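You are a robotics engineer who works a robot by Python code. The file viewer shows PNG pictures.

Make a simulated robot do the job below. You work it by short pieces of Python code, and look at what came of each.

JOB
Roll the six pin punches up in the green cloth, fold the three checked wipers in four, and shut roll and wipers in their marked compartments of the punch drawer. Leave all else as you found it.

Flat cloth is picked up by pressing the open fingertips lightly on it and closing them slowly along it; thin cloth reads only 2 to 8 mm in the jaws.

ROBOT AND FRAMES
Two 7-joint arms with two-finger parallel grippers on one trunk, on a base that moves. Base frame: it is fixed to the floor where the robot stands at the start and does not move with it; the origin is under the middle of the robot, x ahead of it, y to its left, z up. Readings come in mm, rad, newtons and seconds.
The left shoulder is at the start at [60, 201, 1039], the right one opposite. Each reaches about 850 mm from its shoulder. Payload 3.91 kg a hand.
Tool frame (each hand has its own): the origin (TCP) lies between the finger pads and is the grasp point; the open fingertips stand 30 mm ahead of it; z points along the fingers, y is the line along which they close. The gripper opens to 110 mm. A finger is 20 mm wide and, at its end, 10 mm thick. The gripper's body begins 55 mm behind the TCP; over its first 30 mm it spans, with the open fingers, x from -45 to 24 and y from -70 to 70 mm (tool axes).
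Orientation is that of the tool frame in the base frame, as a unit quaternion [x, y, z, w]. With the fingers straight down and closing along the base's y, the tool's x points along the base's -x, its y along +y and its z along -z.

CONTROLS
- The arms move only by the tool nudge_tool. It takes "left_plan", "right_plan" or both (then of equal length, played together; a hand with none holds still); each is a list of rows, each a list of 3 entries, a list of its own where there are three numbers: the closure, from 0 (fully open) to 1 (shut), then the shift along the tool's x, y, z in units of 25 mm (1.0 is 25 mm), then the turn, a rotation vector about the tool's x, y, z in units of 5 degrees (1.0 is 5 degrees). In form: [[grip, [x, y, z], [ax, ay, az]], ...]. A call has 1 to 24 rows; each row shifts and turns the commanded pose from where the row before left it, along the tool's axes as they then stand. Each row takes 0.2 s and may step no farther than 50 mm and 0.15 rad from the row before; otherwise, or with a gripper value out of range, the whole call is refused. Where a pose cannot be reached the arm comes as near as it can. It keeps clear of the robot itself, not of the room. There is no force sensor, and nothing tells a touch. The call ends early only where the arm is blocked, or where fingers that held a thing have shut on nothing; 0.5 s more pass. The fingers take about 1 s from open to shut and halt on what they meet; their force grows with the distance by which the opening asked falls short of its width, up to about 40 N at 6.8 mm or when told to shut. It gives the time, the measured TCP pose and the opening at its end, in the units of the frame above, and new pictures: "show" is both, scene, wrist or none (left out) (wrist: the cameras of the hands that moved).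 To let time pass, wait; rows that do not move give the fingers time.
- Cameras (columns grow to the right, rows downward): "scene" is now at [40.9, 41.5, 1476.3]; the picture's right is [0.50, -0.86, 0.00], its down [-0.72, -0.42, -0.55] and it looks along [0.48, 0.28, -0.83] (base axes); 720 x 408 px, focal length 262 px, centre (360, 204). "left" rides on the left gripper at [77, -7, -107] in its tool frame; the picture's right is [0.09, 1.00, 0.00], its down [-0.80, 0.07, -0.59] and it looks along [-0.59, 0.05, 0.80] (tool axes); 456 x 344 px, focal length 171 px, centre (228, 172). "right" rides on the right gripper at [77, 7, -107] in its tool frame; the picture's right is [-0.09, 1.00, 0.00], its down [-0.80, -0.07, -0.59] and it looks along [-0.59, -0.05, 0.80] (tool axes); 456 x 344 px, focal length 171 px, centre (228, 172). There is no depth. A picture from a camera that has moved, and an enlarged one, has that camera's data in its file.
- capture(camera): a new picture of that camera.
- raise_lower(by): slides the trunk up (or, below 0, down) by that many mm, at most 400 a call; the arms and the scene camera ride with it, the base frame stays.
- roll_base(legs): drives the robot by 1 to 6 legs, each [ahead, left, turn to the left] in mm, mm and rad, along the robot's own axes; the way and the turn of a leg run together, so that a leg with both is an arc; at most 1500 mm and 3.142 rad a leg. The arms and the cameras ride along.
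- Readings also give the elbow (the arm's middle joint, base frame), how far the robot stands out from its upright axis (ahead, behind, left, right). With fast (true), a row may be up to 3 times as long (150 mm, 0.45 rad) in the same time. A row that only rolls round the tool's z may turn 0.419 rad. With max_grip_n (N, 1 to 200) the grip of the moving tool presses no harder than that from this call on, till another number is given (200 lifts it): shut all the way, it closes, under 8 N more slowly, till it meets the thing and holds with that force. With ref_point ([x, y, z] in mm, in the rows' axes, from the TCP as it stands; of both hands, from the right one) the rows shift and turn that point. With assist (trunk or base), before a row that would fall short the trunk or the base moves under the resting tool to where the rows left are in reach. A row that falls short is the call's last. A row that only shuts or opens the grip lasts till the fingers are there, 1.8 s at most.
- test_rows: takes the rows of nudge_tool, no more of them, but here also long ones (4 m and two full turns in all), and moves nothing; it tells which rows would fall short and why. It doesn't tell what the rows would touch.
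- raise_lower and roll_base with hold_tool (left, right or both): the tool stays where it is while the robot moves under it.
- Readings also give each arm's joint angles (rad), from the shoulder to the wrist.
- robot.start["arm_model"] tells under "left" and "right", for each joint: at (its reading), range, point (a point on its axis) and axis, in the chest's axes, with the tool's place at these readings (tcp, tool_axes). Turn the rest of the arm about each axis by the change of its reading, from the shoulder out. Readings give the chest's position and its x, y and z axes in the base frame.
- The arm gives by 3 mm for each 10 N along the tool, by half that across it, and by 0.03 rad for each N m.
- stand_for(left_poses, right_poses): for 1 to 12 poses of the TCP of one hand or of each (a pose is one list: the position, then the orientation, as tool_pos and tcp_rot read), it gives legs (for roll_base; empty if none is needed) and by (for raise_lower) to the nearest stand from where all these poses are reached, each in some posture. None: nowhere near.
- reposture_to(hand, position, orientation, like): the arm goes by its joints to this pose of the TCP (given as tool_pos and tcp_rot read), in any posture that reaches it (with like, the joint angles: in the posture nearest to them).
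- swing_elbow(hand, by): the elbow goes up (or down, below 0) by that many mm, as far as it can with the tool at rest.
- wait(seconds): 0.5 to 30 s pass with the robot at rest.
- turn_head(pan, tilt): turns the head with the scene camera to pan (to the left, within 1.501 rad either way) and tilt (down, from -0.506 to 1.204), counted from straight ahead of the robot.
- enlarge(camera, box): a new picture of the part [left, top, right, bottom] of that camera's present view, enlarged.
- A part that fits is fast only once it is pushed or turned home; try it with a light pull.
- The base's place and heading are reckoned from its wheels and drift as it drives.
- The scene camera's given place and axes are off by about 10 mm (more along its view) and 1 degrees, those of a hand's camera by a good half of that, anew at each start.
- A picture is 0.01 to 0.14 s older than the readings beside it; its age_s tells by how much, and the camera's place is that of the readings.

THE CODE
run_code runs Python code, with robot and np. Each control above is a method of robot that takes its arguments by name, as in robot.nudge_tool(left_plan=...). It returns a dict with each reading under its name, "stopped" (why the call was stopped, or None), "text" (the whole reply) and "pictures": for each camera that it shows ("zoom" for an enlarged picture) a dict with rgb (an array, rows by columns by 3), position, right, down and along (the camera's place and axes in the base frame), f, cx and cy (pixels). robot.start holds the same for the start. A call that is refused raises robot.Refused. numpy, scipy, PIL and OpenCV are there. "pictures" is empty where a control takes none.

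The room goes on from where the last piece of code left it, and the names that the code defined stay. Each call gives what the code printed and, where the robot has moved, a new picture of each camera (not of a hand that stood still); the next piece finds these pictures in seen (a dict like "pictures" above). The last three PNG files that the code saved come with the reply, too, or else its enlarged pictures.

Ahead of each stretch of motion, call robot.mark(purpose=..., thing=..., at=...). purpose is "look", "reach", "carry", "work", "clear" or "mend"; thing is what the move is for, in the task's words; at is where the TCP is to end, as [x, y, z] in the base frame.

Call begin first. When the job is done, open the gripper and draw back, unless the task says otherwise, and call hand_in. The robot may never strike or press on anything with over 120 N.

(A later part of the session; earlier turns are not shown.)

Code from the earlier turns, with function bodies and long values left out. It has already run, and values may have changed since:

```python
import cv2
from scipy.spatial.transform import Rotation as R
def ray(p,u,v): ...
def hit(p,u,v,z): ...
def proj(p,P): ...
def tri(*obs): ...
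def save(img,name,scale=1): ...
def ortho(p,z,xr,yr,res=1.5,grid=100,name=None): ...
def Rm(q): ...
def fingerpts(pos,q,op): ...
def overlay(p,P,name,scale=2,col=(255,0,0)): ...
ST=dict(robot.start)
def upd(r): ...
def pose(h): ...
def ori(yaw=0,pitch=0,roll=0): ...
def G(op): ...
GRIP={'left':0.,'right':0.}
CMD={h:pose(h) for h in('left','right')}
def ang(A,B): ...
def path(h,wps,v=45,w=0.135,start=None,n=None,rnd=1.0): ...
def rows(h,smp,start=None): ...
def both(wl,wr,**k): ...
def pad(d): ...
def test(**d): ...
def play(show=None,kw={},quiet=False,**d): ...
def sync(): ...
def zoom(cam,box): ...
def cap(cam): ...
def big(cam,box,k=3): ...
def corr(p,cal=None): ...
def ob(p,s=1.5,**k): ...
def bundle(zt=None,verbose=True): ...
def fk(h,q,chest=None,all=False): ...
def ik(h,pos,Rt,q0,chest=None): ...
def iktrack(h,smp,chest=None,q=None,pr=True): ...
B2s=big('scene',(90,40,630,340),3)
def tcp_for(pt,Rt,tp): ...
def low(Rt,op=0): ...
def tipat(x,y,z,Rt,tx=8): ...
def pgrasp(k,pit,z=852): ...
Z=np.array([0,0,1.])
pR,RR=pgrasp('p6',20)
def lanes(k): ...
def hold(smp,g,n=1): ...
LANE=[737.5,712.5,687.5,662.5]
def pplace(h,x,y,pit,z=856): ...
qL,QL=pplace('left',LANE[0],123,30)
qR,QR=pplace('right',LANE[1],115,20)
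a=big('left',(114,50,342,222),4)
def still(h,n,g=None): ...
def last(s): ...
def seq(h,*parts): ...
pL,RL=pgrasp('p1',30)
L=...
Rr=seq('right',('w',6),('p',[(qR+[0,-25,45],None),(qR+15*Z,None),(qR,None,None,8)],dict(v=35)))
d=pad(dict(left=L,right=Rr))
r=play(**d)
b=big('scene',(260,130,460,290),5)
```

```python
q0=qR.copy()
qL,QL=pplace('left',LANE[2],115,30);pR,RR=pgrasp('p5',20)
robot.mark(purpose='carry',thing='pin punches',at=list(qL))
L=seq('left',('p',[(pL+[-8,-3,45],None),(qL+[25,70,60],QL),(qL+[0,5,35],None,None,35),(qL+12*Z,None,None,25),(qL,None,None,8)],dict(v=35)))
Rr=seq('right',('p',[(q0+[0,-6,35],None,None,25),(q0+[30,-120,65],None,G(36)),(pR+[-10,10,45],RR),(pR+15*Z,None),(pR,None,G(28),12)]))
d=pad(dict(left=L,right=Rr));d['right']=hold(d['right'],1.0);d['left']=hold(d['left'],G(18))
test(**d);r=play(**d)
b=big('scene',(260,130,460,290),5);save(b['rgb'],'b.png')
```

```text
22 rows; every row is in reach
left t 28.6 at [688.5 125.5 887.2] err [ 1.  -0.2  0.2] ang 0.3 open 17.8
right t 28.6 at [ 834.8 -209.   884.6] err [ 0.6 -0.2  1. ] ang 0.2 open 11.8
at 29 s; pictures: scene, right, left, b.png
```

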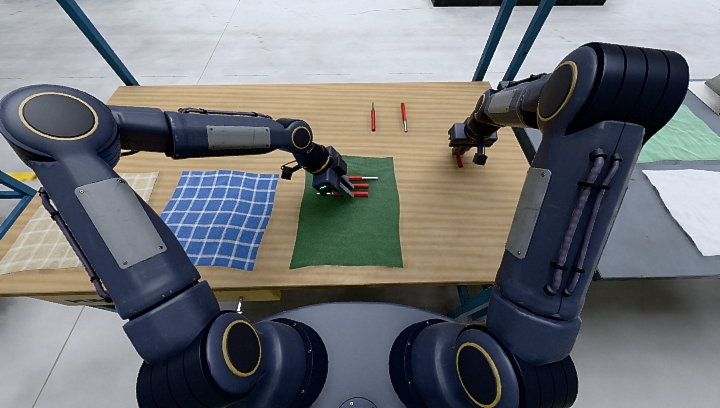

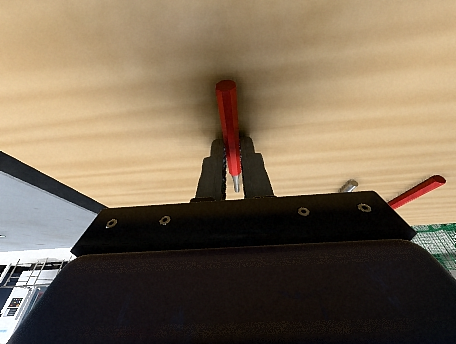

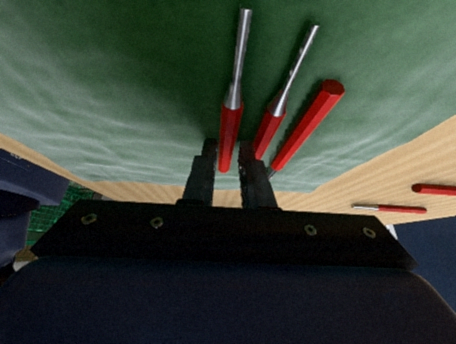

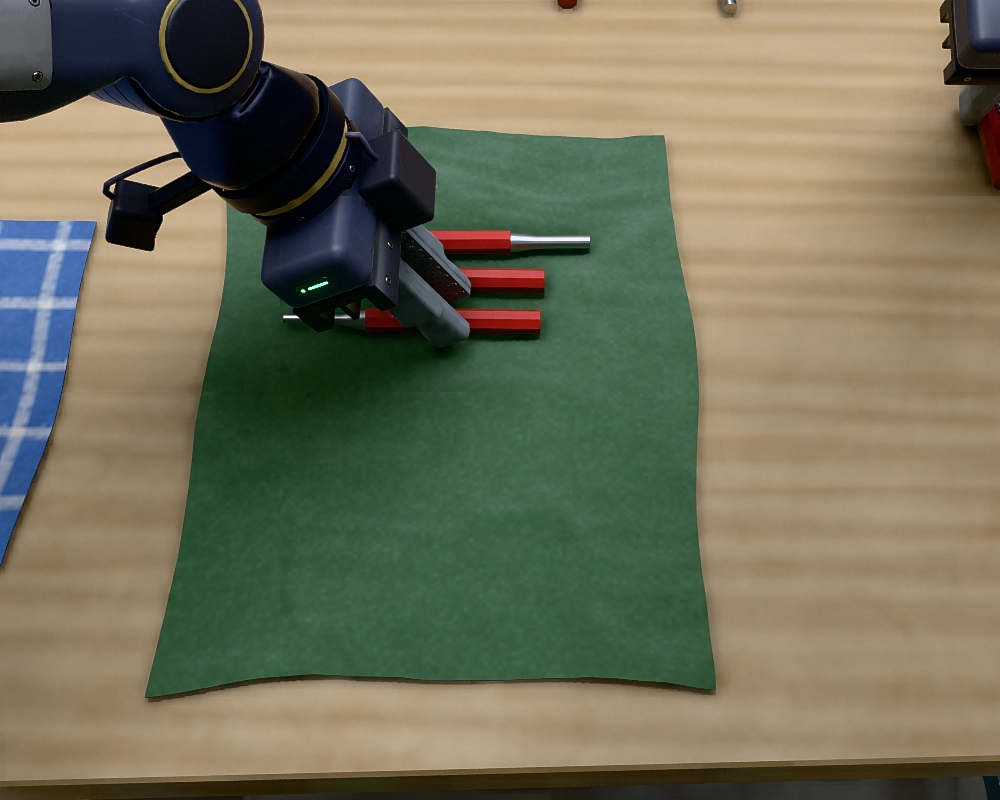

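```python
q0=qL.copy()
qR,QR=pplace('right',LANE[3],115,20,855.5)
QS=ori(-90,10);qS=tipat(700,119,856.5,QS,0)
robot.mark(purpose='carry',thing='pin punches',at=list(qR))
L=seq('left',('p',[(q0+[0,8,35],None,None,25),(qS+[0,190,75],QS,G(104))],dict(v=35)))
Rr=seq('right',('p',[(pR+[-8,3,45],None),(qR+[25,-70,60],QR),(qR+[0,-5,35],None,None,35),(qR+12*Z,None,None,25),(qR,None,None,8)],dict(v=35)))
d=pad(dict(left=L,right=Rr));d['right']=hold(d['right'],G(18))
test(**d);r=play(**d)
b=big('scene',(260,130,460,290),5);save(b['rgb'],'b.png')
```

```text
20 rows; every row is in reach
left t 33.6 at [700.6 314.4 962.8] err [0.6 0.2 0. ] ang 0.4 open 104.5
right t 33.6 at [663.1 108.9 887.6] err [ 0.6 -0.5  0.5] ang 0.2 open 17.8
at 34 s; pictures: scene, right, left, b.png
```

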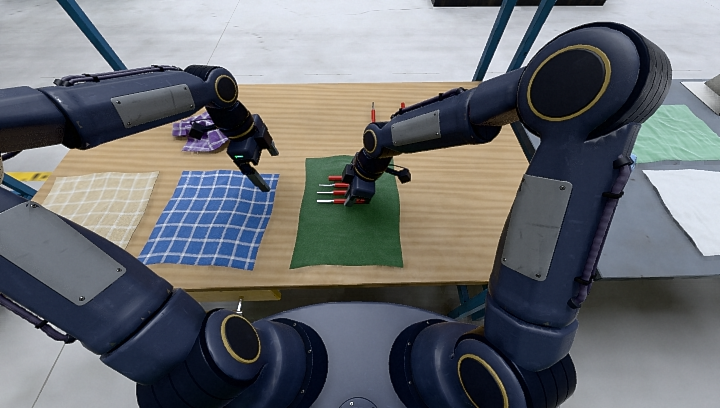

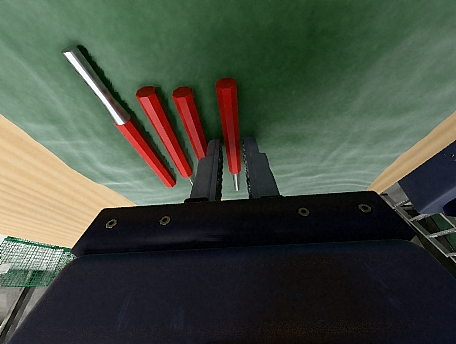

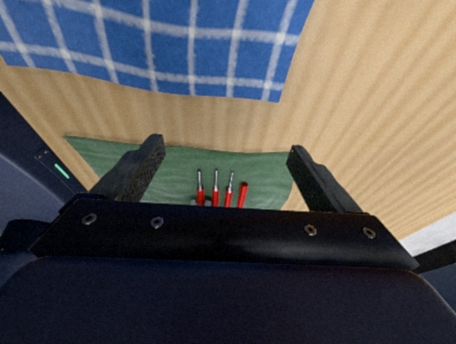

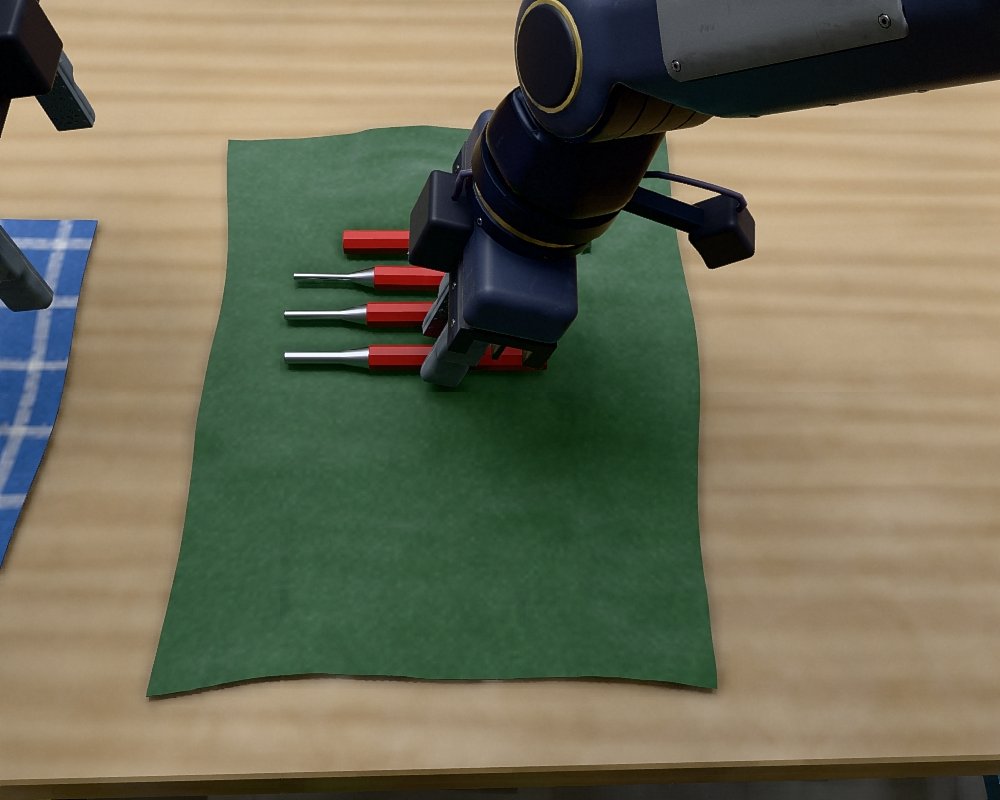

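```python
q0=qR.copy()
pR,RR=pgrasp('p4',30)
robot.mark(purpose='reach',thing='pin punches',at=list(pR))
L=seq('left',('w',6),('p',[(qS+[0,20,45],None),(qS+15*Z,None,None,25),(qS,None,None,10)],dict(v=35)))
Rr=seq('right',('p',[(q0+[0,-6,35],None,None,25),(q0+[50,-110,65],None,G(36)),(pR+[-15,0,45],RR),(pR+15*Z,None),(pR,None,G(28),12)]))
d=pad(dict(left=L,right=Rr));d['right']=hold(d['right'],1.0)
test(**d);r=play(**d)
robot.mark(purpose='work',thing='pin punches',at=list(qS))
r=play(left=[(qS,QS,G(o)) for o in np.linspace(96,47,8)])
b=big('scene',(260,130,460,290),5);save(b['rgb'],'b.png')
a=big('left',(114,50,342,222),4);save(a['rgb'],'a.png')
```

```text
20 rows; every row is in reach
left t 38.5 at [700.4 123.2 888. ] err [ 0.4 -1.   0.2] ang 0.4 open 104.5
right t 38.5 at [1012.   -62.1  883.8] err [ 1.1 -0.4  0.8] ang 0.2 open 11.8
left t 41.7 at [700.2 123.  888.5] err [ 0.2 -1.2  0.7] ang 0.4 open 49.8
at 42 s; pictures: scene, right, left, b.png, a.png
```

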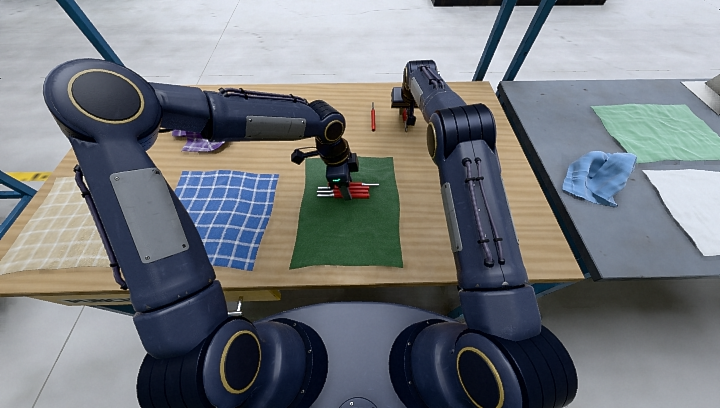

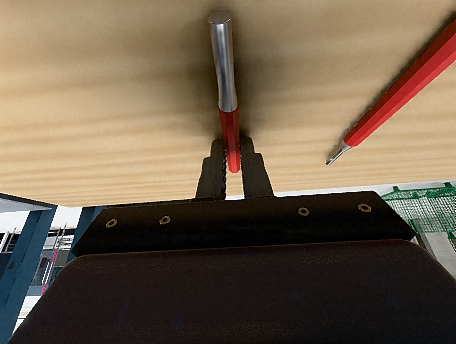

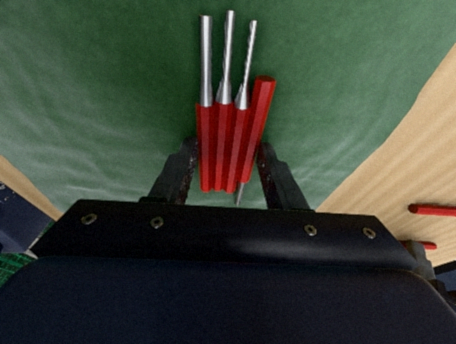

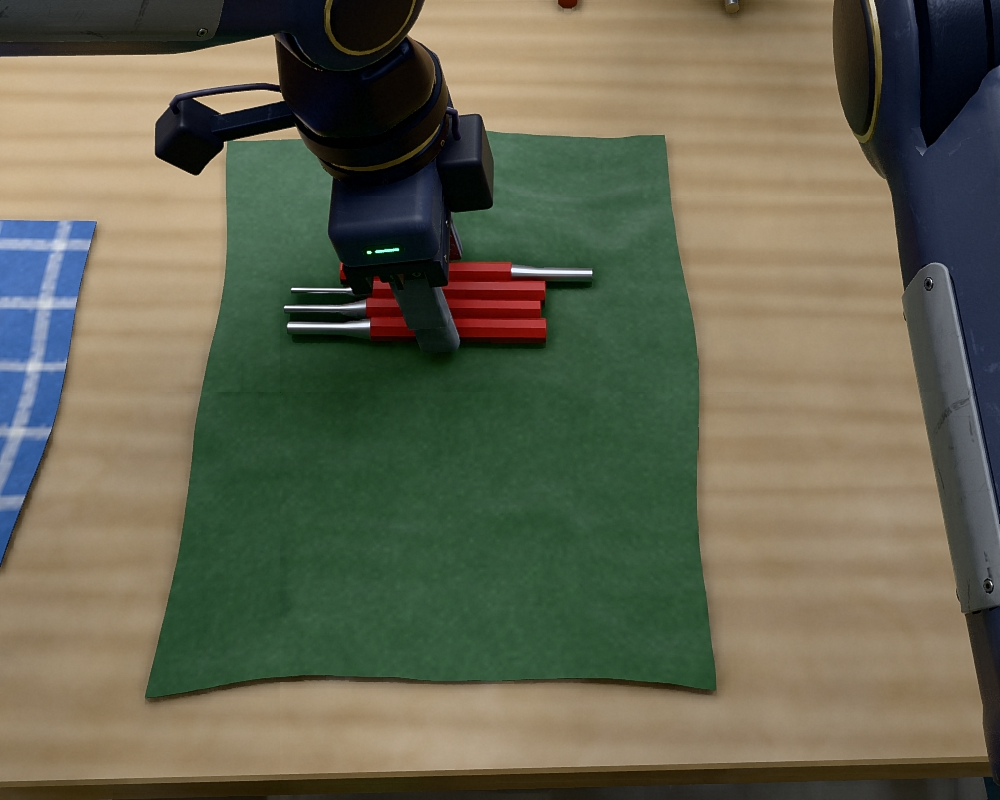

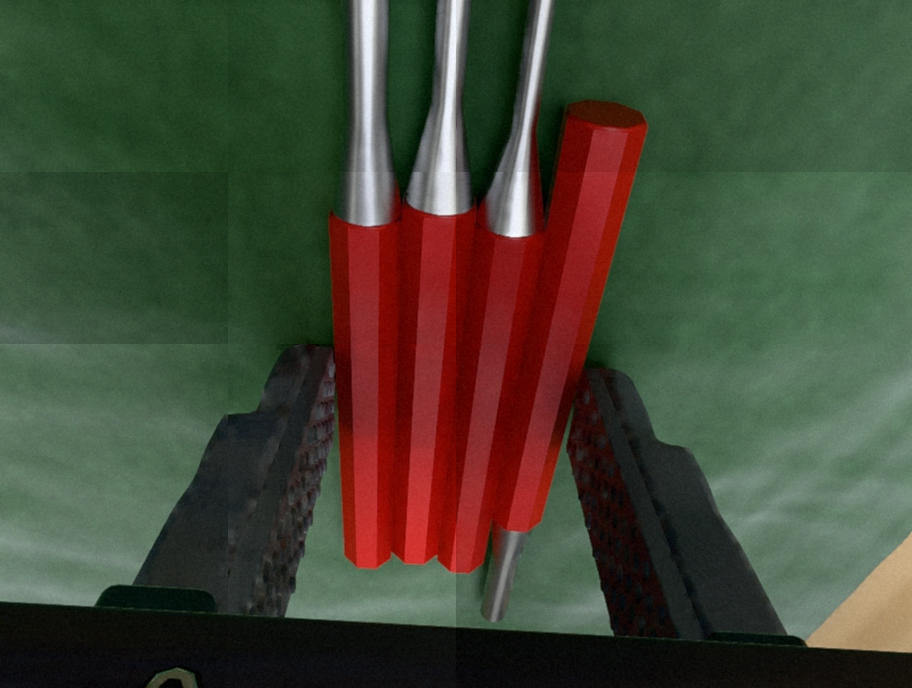

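```python
qR,QR=pplace('right',712.6,123,30,867.8)
robot.mark(purpose='carry',thing='pin punches',at=list(qR))
L=seq('left',('g',G(62)),('p',[(qS+[0,5,40],None,None,25),(qS+[70,210,70],ori(-90,25),G(55))],dict(v=35)))
Rr=seq('right',('w',1),('p',[(pR+[-10,0,50],None),(qR+[30,-70,55],QR),(qR+[0,-5,30],None,None,35),(qR+10*Z,None,None,25),(qR,None,None,7)],dict(v=35)))
d=pad(dict(left=L,right=Rr));d['right']=hold(d['right'],G(19))
test(**d);r=play(**d)
b=big('scene',(260,130,460,290),5);save(b['rgb'],'b.png')
a=big('right',(114,30,342,202),4);save(a['rgb'],'a.png')
```

```text
21 rows; every row is in reach
left t 46.9 at [770.5 333.8 957.7] err [ 0.5 -0.4 -0.1] ang 0.3 open 55.8
right t 46.9 at [713.8 112.  899. ] err [ 1.2 -0.3  0.2] ang 0.4 open 18.8
at 47 s; pictures: scene, right, left, b.png, a.png
```

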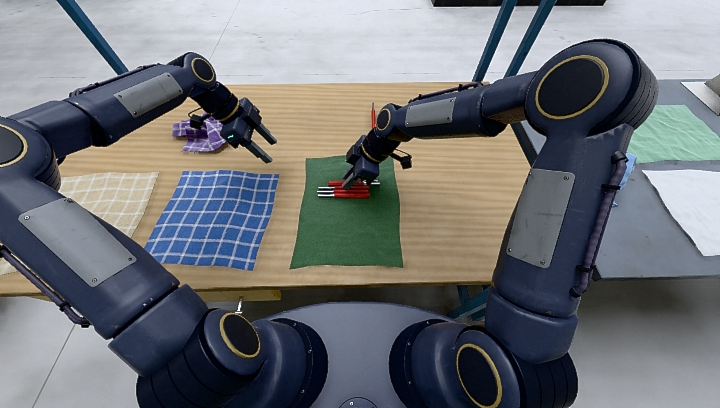

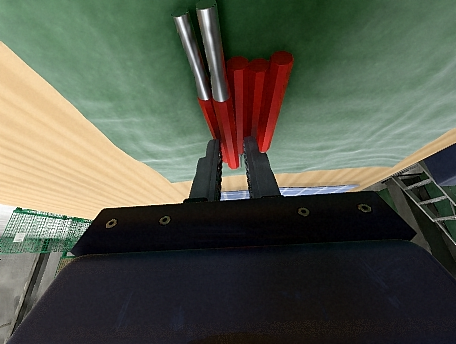

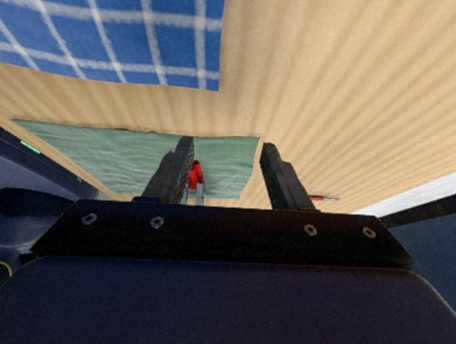

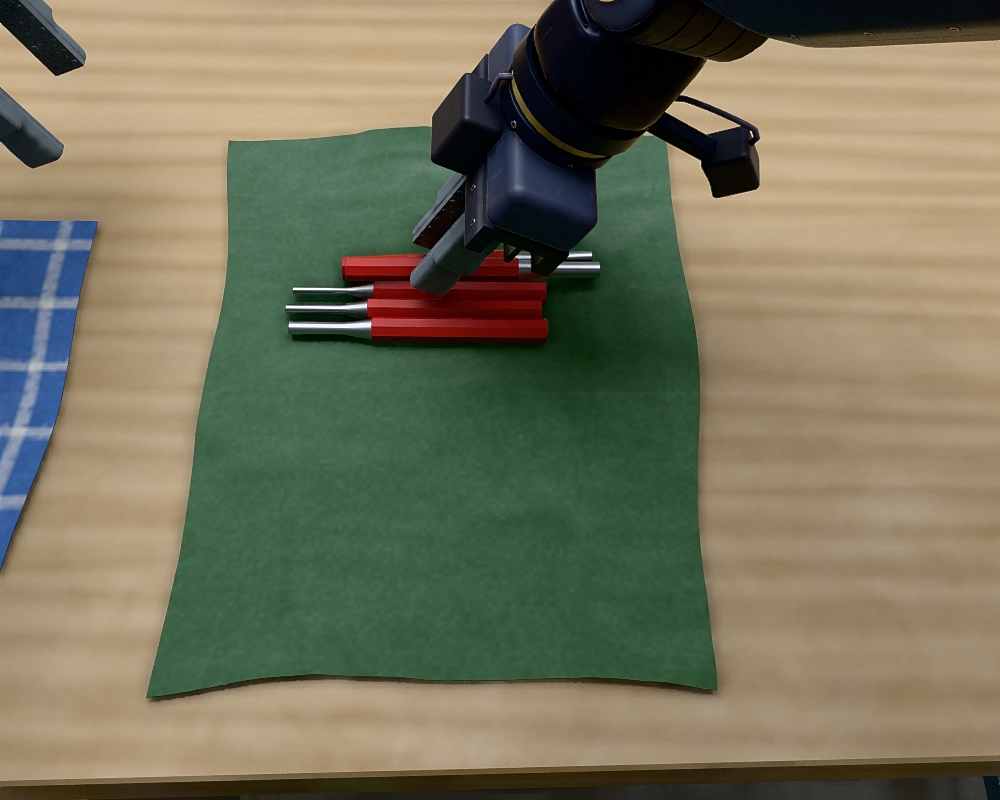

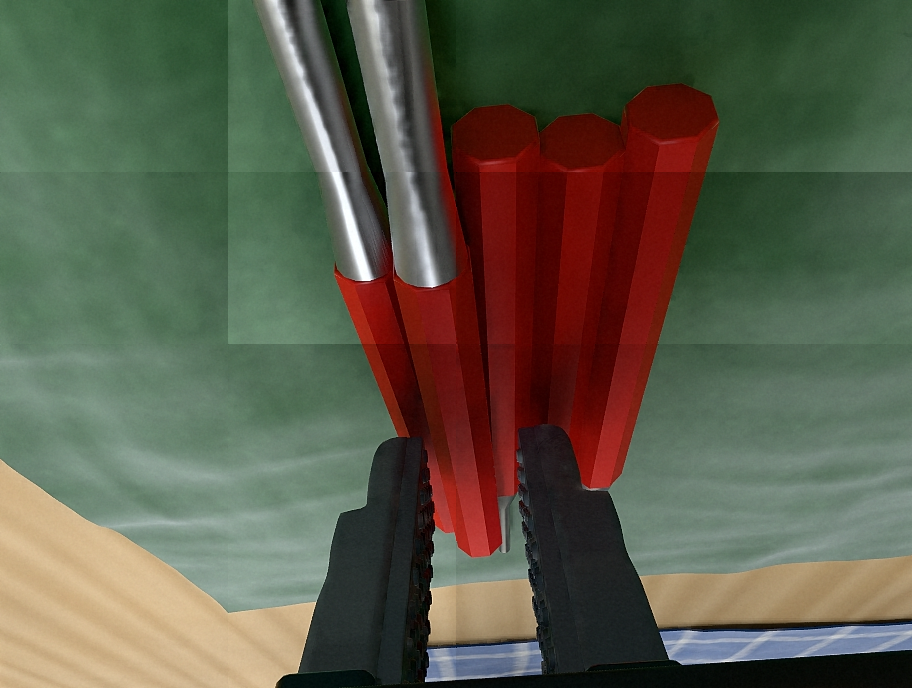

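```python
cb=corr(b);a2=big('right',(150,0,320,130),5);ca=corr(a2);save(a2['rgb'],'a.png')
b2=big('scene',(305,165,395,215),6);save(b2['rgb'],'b.png',2)
ca1=corr(a)
print('P6 butt',tri((cb,545,291),(ca1,495,135)))
print('P1 butt',tri((cb,542,308),(ca1,581,142)))
print('P5 butt',tri((cb,547,329),(ca1,671,114)))
print('P4 butt',tri((cb,343,268),(ca1,478,540)))
```

```text
P6 butt (array([707.4,  62.5, 856.5]), [0.3, 0.3])
P1 butt (array([695. ,  64.3, 857.6]), [0.2, 0.2])
P5 butt (array([682.1,  62. , 856.6]), [0.6, 0.6])
P4 butt (array([715.6, 173.9, 866.5]), [1.1, 1.1])
at 47 s; pictures: a.png, b.png
```

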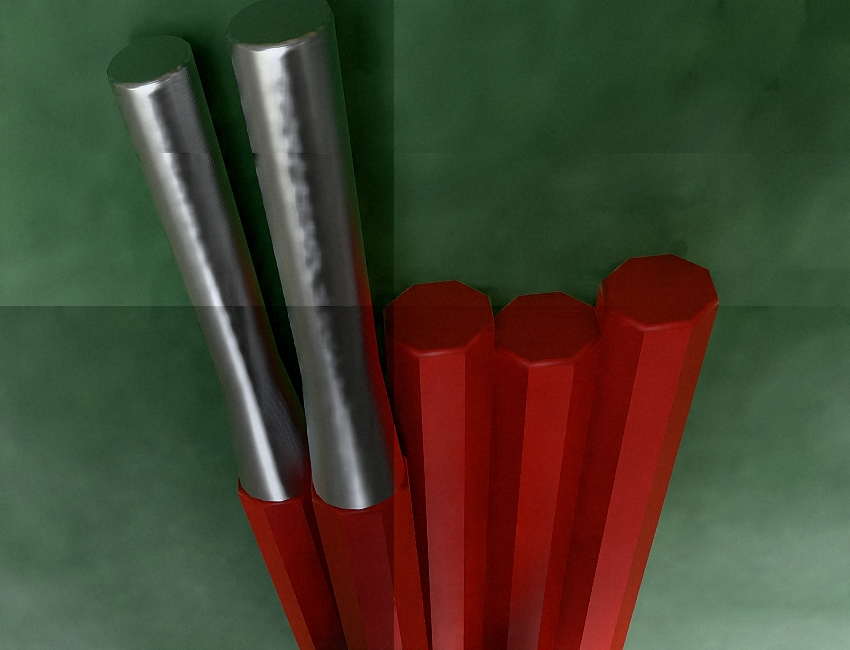

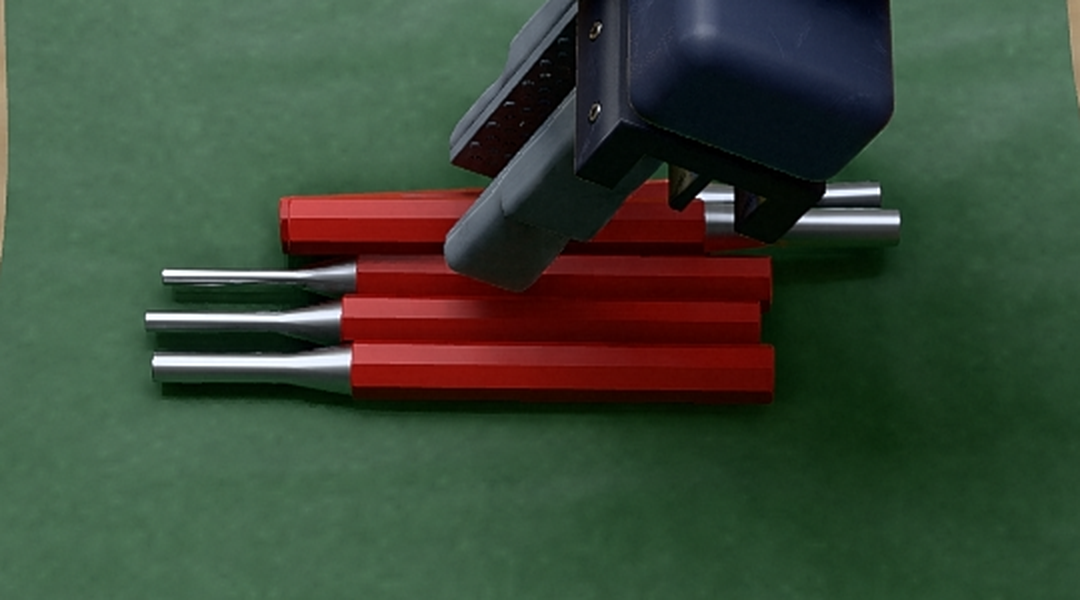

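```python
q0=qR.copy()
pR,RR=pgrasp('p3',30)
robot.mark(purpose='reach',thing='pin punches',at=list(pR))
Rr=seq('right',('p',[(q0+[0,-6,30],None,None,25),(q0+[80,-40,50],None,G(36)),(pR+[-15,0,45],RR),(pR+15*Z,None),(pR,None,G(28),12)]),('g',1.0))
test(right=Rr);r=play(right=Rr)
dz=pose('right')[0][2]-pR[2]
qR,QR=pplace('right',688.0,115,30,865.0+dz)
robot.mark(purpose='carry',thing='pin punches',at=list(qR))
Rr=seq('right',('p',[(pR+[-10,0,50],None),(qR+[40,-30,55],QR),(qR+[0,-3,30],None,None,35),(qR+10*Z,None,None,25),(qR,None,None,6)],dict(v=35)))
test(right=Rr);r=play(right=Rr)
b2=big('scene',(305,165,395,215),6);save(b2['rgb'],'b.png',2)
a=big('right',(114,30,342,202),4);save(a['rgb'],'a.png')
```

```text
19 rows; every row is in reach
right t 52.0 at [980.1  43.5 884.2] err [1.4 0.1 1.2] ang 0.1 open 11.8
19 rows; every row is in reach
right t 56.3 at [688.8 103.7 898. ] err [ 0.8 -0.6  0.8] ang 0.2 open 11.8
at 56 s; pictures: scene, right, b.png, a.png
```

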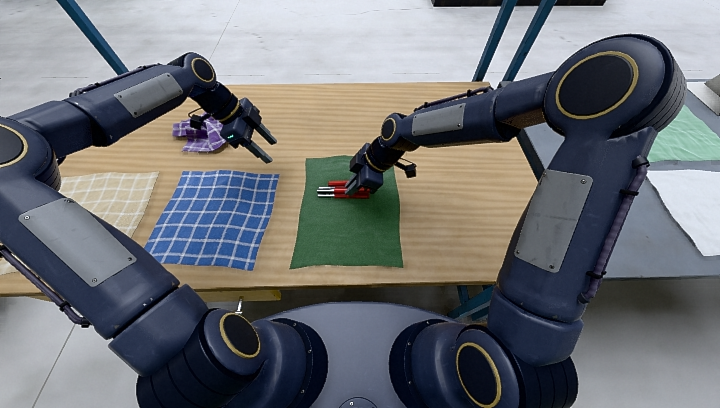

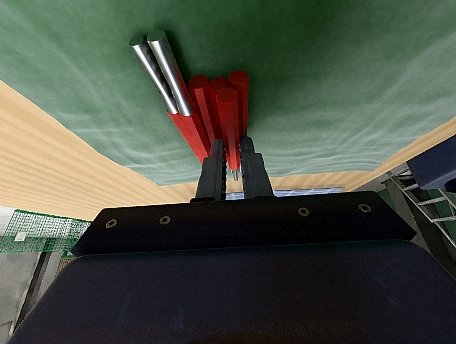

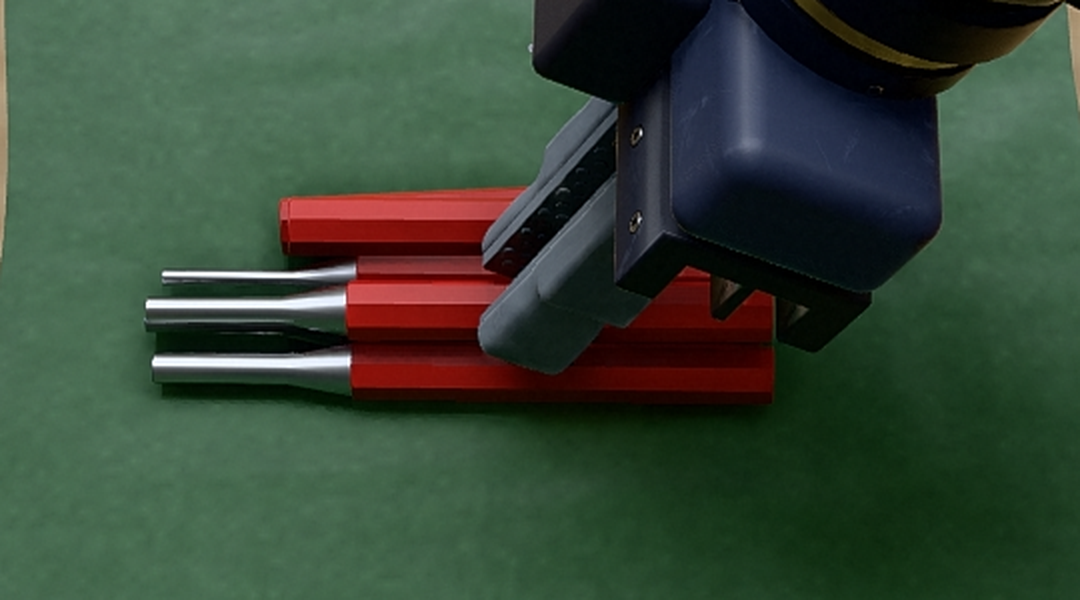

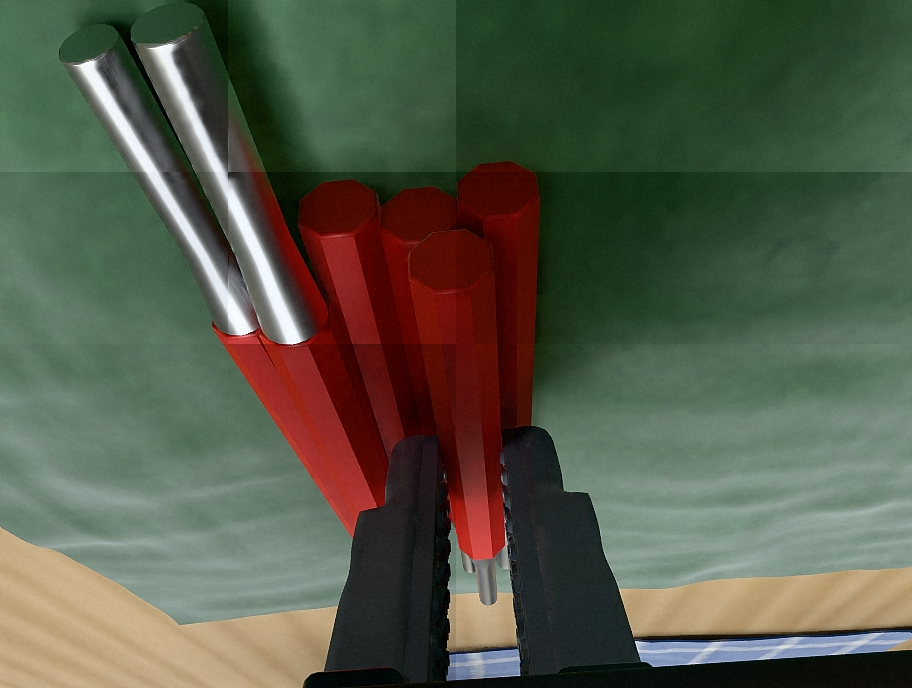

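```python
z=big('scene',(165,100,255,160),6);save(z['rgb'],'a.png',2)
z=zoom('scene',[168,100,252,160]);save(z['rgb'],'b.png',2)
c=corr(B2s)
hsv=cv2.cvtColor(ortho(c,851.5,(450,900),(-50,300),res=1,grid=0),cv2.COLOR_RGB2HSV)
mk=(hsv[...,0]>40)&(hsv[...,0]<90)&(hsv[...,1]>30)
for y in range(0,250,20):
    col=np.where(mk[:,300-y])[0];print(y,900-col.min(),900-col.max(),end=' | ')
print()
def rollori(h,theta,pitch):
    """closing along base x; theta>0: hand's body leans toward the robot"""
    return R.from_euler('y',-theta,degrees=True).as_matrix()@ori(90 if h=='right' else -90,pitch)
print(rollori('left',50,0)[:,2])
for h,s in(('left',1),('right',-1)):
    q=np.array(ST[h+'_joint angles']);cur=(CMD[h][0],CMD[h][1],0)
    for th,pit,pt in((0,0,(805,119+88*s,850)),(55,0,(685,119+88*s,885)),(0,30,(700,119+26*s,855)),(-55,30,(700,119+26*s,880)),(60,30,(700,119+26*s,880)),(-55,30,(620,119+26*s,880)),(60,30,(620,119+26*s,880))):
        Rt=rollori(h,th,pit);p=tcp_for(pt,Rt,(0,0,30));print(th,pit,end=' ')
        q=iktrack(h,path(h,[(p,Rt)],start=cur),q=q);cur=(p,Rt,0)
```

```text
0 826 486 | 20 824 488 | 40 824 489 | 60 825 489 | 80 827 488 | 100 829 488 | 120 831 488 | 140 832 489 | 160 830 489 | 180 824 489 | 200 822 488 | 220 820 483 | 240 819 480 | 
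[ 0.8  0.  -0.6]
0 0 left q [0.11, 1.01, 0.53, 1.25, -0.86, 1.21, -0.94] err 0.0 margin 0.78 elbow [ 570.5  380.  1196.4]
55 0 left q [0.13, 0.74, 0.51, 2.45, -2.5, 1.17, 0.82] err 0.0 margin 0.21 elbow [ 512.4  402.1 1262.4]
0 30 left q [0.58, 0.99, 0.97, 1.76, -0.83, 0.85, -0.86] err 0.1 margin 0.23 elbow [ 521.8  497.4 1160.5]
-55 30 left q [0.33, 1.38, 0.91, 0.92, -0.37, 1.84, -0.76] err 0.0 margin 0.17 elbow [ 600.1  410.2 1063.1]
60 30 left q [0.96, 1.35, 1.14, 2.37, -2.85, 0.85, 0.02] err 0.1 margin 0.01 elbow [ 473.4  568.4 1017. ]
-55 30 left q [0.58, 1.41, 1.19, 1.37, -0.55, 1.68, -0.52] err 0.0 margin 0.12 elbow [ 564.4  479.2 1027.7]
60 30 left q [1.16, 1.73, 1.23, 2.62, -2.85, 1.16, -0.34] err 0.1 margin 0.01 elbow [418.8 558.1 885.3]
0 0 right q [-0.35, 1.02, -0.11, 1.18, -0.27, 1.06, -1.14] err 0.0 margin 0.95 elbow [ 557.9  -82.8 1237.7]
55 0 right q [-1.49, 1.27, -1.07, 2.35, -0.03, -0.49, -0.57] err 0.0 margin 0.31 elbow [ 311.5  154.  1242.2]
0 30 right q [0.09, 0.83, 0.43, 1.72, -0.25, 0.61, -1.16] err 0.0 margin 0.32 elbow [ 535.7 -213.4 1244.7]
-55 30 right q [0.05, 1.31, 0.44, 0.88, 0.06, 1.74, -0.91] err 0.0 margin 0.27 elbow [ 612.5 -161.2 1115.1]
60 30 right q [-0.41, 0.84, -0.16, 2.32, -0.17, -0.98, -1.51] err 0.0 margin 0.33 elbow [ 517.3  -97.1 1285.1]
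-55 30 right q [0.05, 1.1, 0.32, 1.34, 0.17, 1.48, -1.01] err 0.0 margin 0.34 elbow [ 587.3 -182.1 1177.6]
60 30 right q [-0.48, 0.89, -0.09, 2.55, -0.02, -1.25, -1.57] err 0.0 margin 0.10 elbow [ 519.4  -74.1 1280.3]
at 56 s; pictures: a.png, b.png
```

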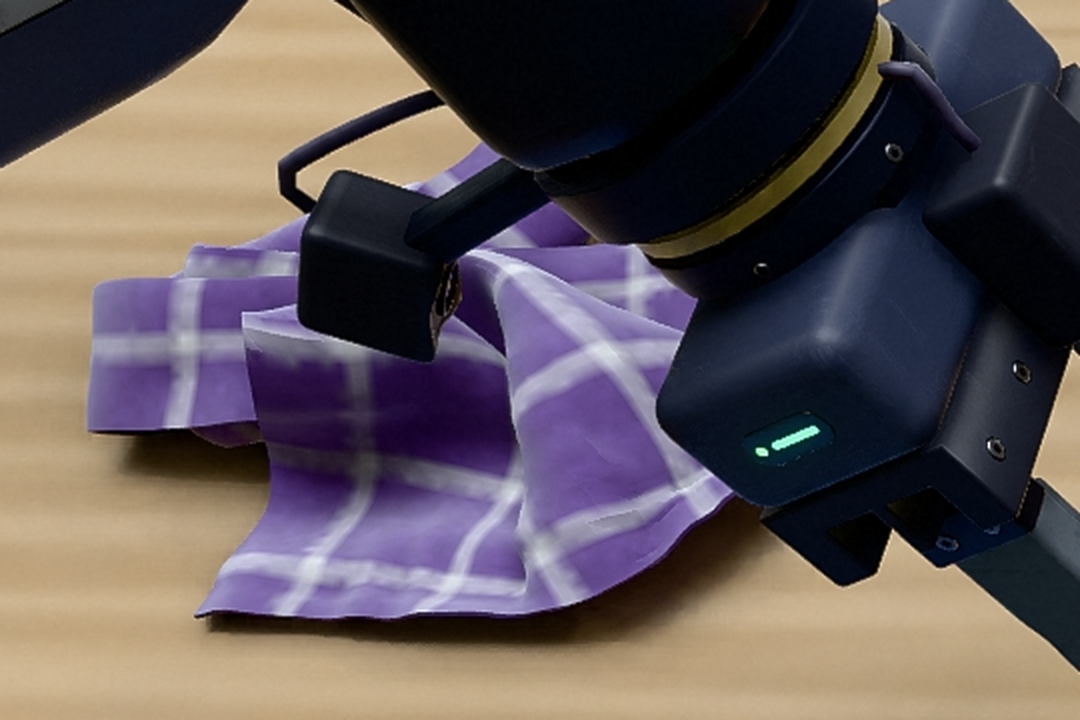

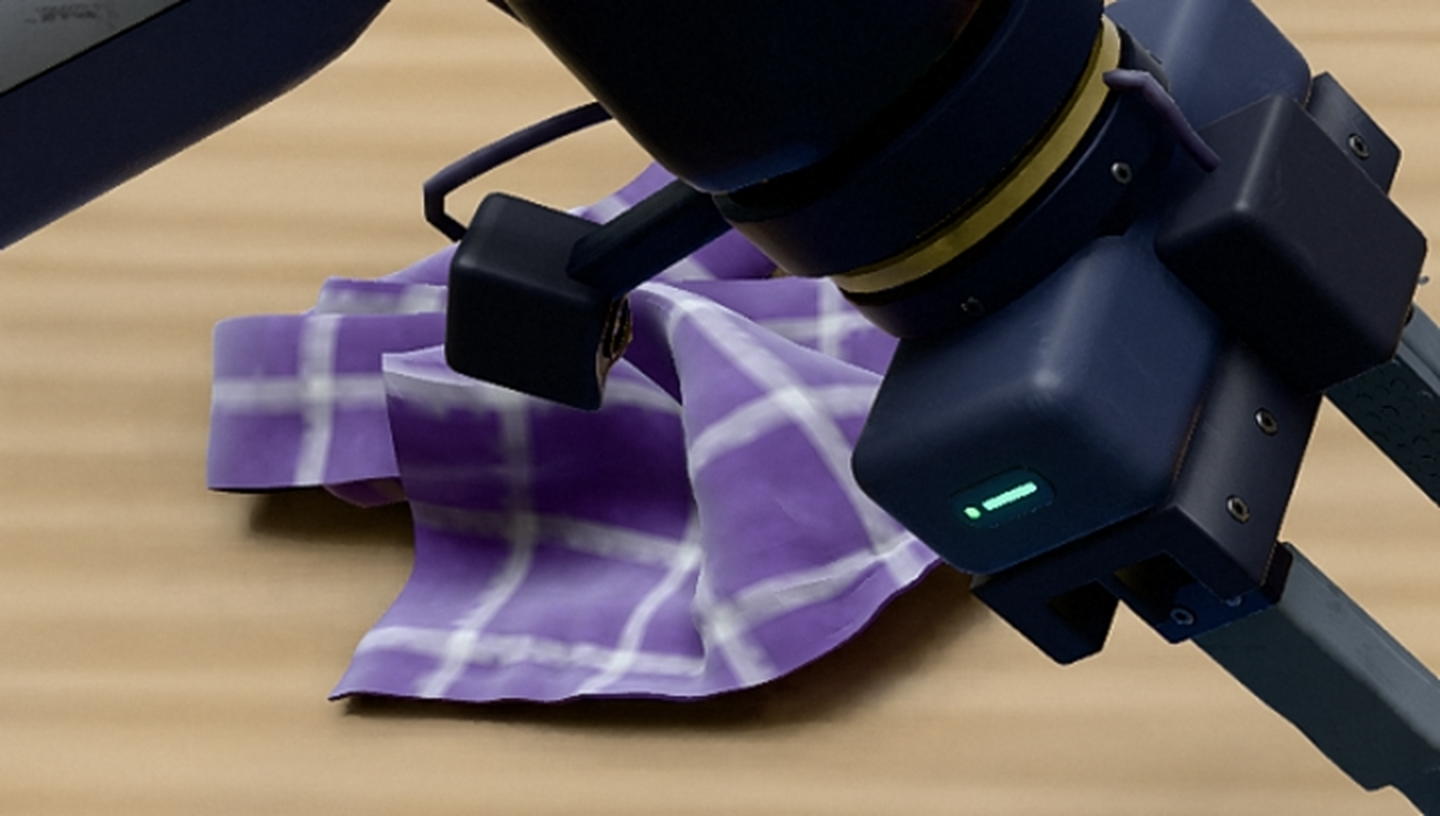

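```python
q0=qR.copy()
RLf=rollori('left',0,0);RRf=rollori('right',0,0)
fL=np.array([802,207,880.]);fR=np.array([803,31,880.])
robot.mark(purpose='reach',thing='green cloth',at=list(fR))
Rr=seq('right',('g',G(17)),('p',[(q0+[0,-5,28],None,None,20),(fR+[-20,10,50],RRf,G(34)),(fR+12*Z,None,None,25),(fR+3*Z,None,None,8)],dict(v=35)))
L=seq('left',('w',3),('p',[(fL+[0,20,45],RLf,G(34)),(fL+12*Z,None,None,25),(fL+3*Z,None,None,8)],dict(v=25)))
d=pad(dict(left=L,right=Rr));test(**d);r=play(**d)
b=big('scene',(260,130,460,290),5);save(b['rgb'],'b.png')
a=big('right',(114,50,342,222),4);save(a['rgb'],'a.png')
a=big('left',(114,50,342,222),4);save(a['rgb'],'c.png')
```

```text
12 rows; every row is in reach
left t 59.9 at [802.6 206.2 883.3] err [ 0.6 -0.8  0.3] ang 0.2 open 33.8
right t 59.9 at [803.7  30.1 883.7] err [ 0.7 -0.9  0.7] ang 0.2 open 33.8
at 60 s; pictures: scene, right, left, b.png, a.png, c.png
```

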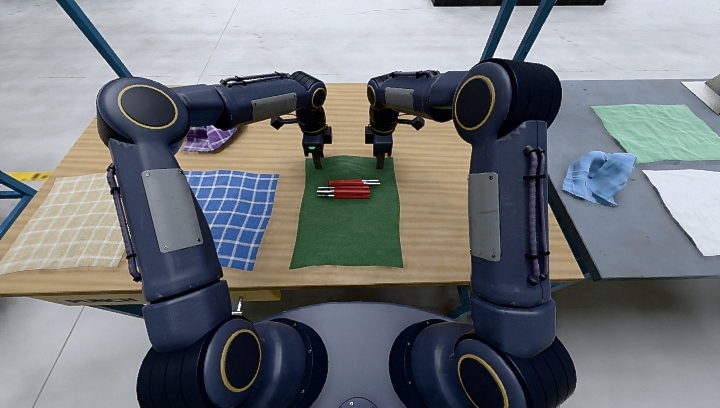

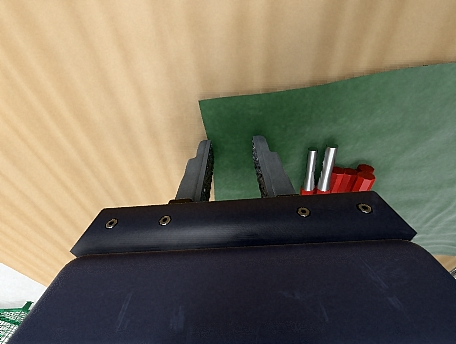

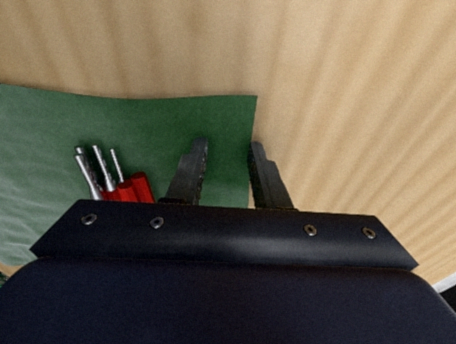

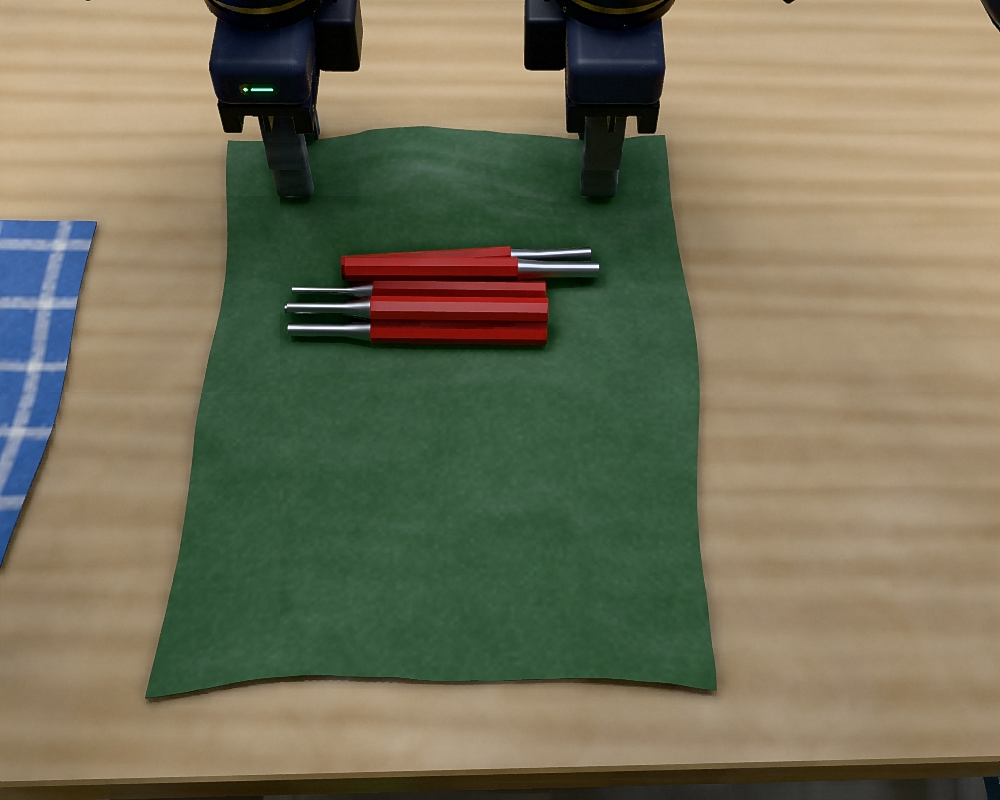

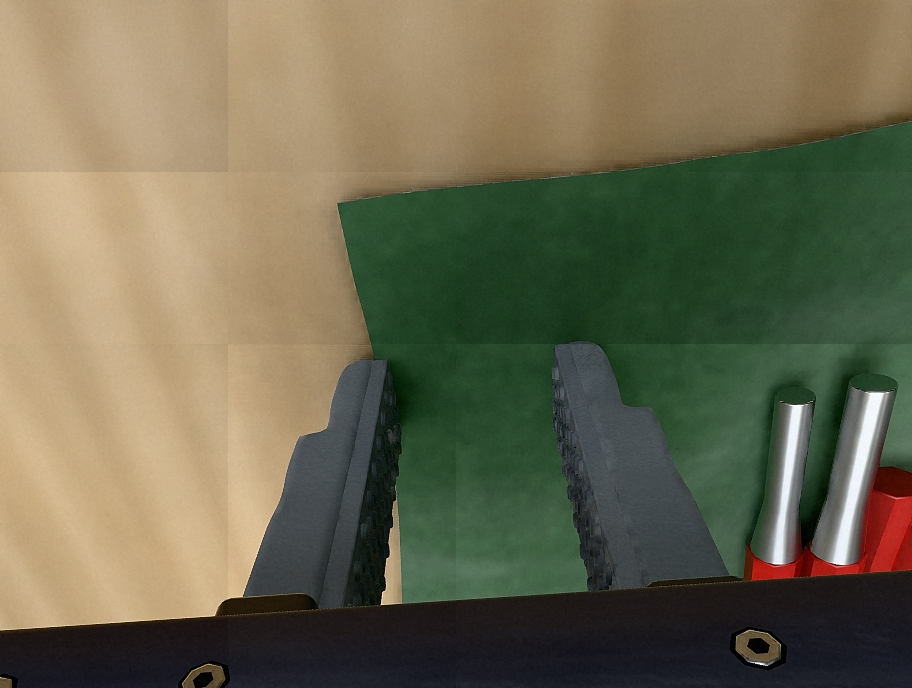

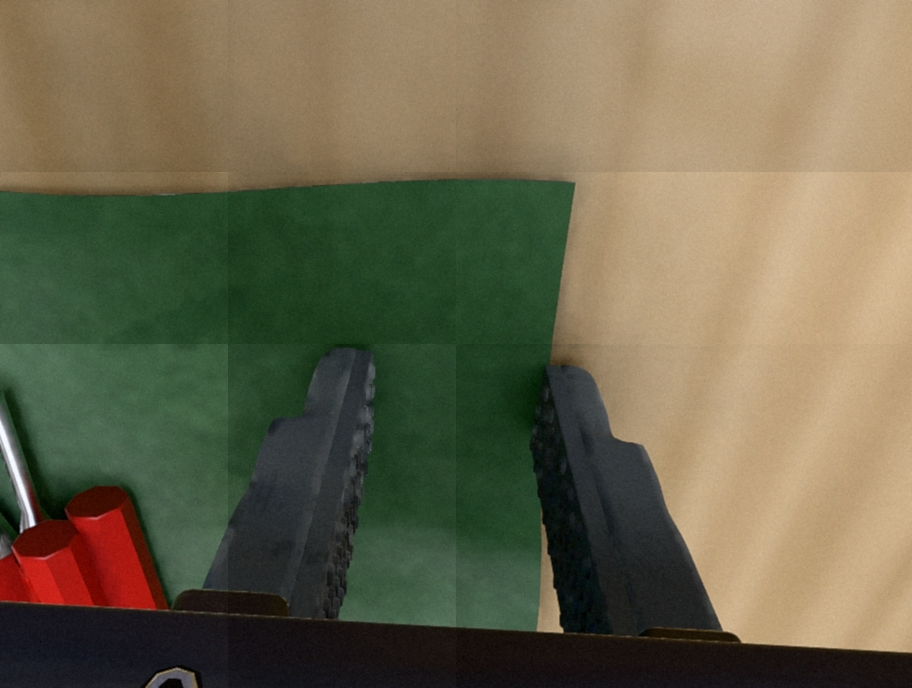

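```python
fL=np.array([798.5,207,878.3]);fR=np.array([800,31,878.3])
r=play(left=[(fL+[0,0,2.5],RLf,G(34)),(fL,RLf,G(34))],right=[(fR+[0,0,2.5],RRf,G(34)),(fR,RRf,G(34))])
a=big('right',(170,100,284,186),6);save(a['rgb'],'a.png')
a=big('left',(170,100,284,186),6);save(a['rgb'],'c.png')
```

```text
left t 60.6 at [799.6 205.8 881.1] err [ 1.1 -1.2  2.8] ang 0.3 open 33.8
right t 60.6 at [800.4  30.7 881.3] err [ 0.4 -0.3  3. ] ang 0.2 open 33.8
at 61 s; pictures: scene, right, left, a.png, c.png
```

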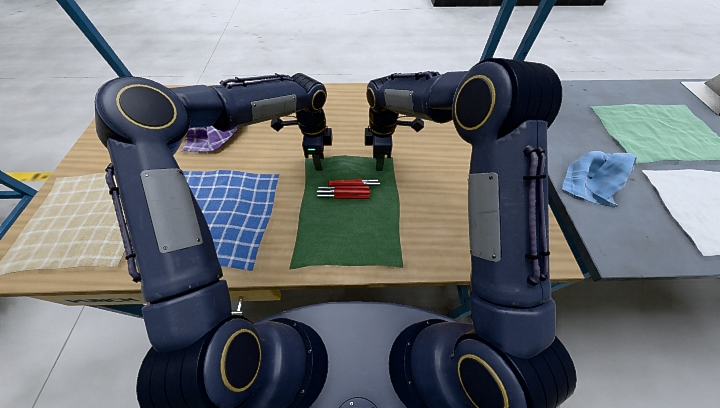

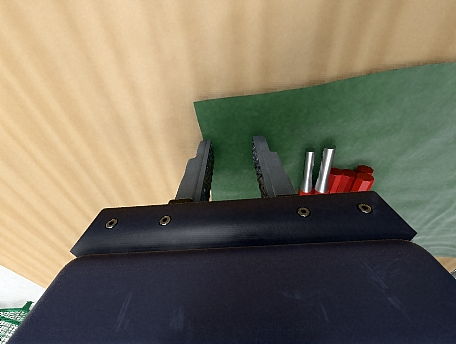

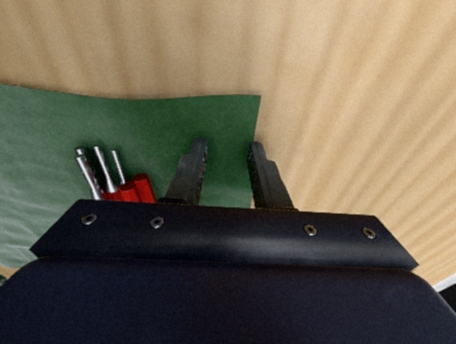

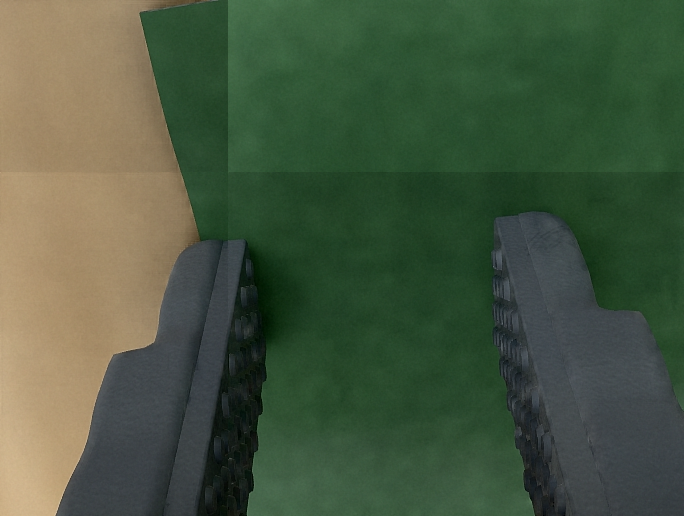

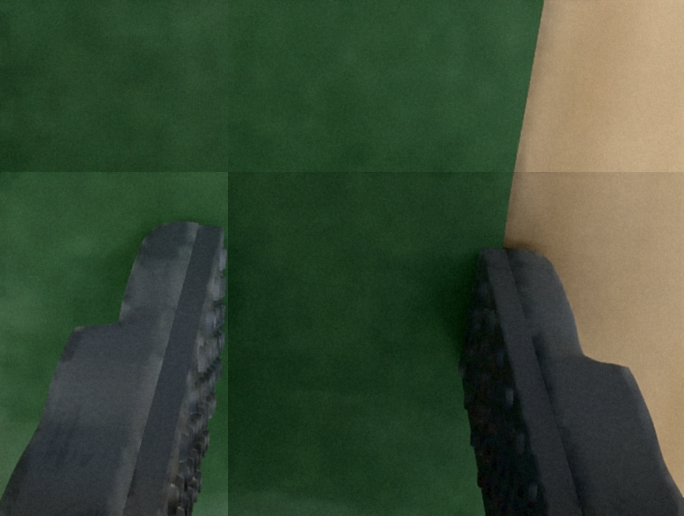

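```python
def pinch(h,o0,dirv,n=8,keep=1.0,of=3):
    p,Rt=CMD[h];ops=list(np.linspace(o0,0,n+1)[1:])+[0,0];out=[];prev=o0
    for o in ops:
        out.append((p+np.array(dirv,float)*keep*(o0-max(prev,of))/2,Rt,G(o)));prev=o
    return out
robot.mark(purpose='work',thing='green cloth',at=[785,31,880])
r=play(left=pinch('left',34,(-1,0,0)),right=pinch('right',34,(-1,0,0)))
b=big('scene',(260,130,460,290),5);save(b['rgb'],'b.png')
a=big('right',(114,50,342,222),4);save(a['rgb'],'a.png')
a=big('left',(114,50,342,222),4);save(a['rgb'],'c.png')
```

```text
left t 63.3 at [784.5 205.5 881.2] err [ 1.5 -1.5  2.9] ang 0.3 open 2.2
right t 63.3 at [785.8  30.8 881.4] err [ 1.3 -0.2  3.1] ang 0.2 open 2.0
at 63 s; pictures: scene, right, left, b.png, a.png, c.png
```

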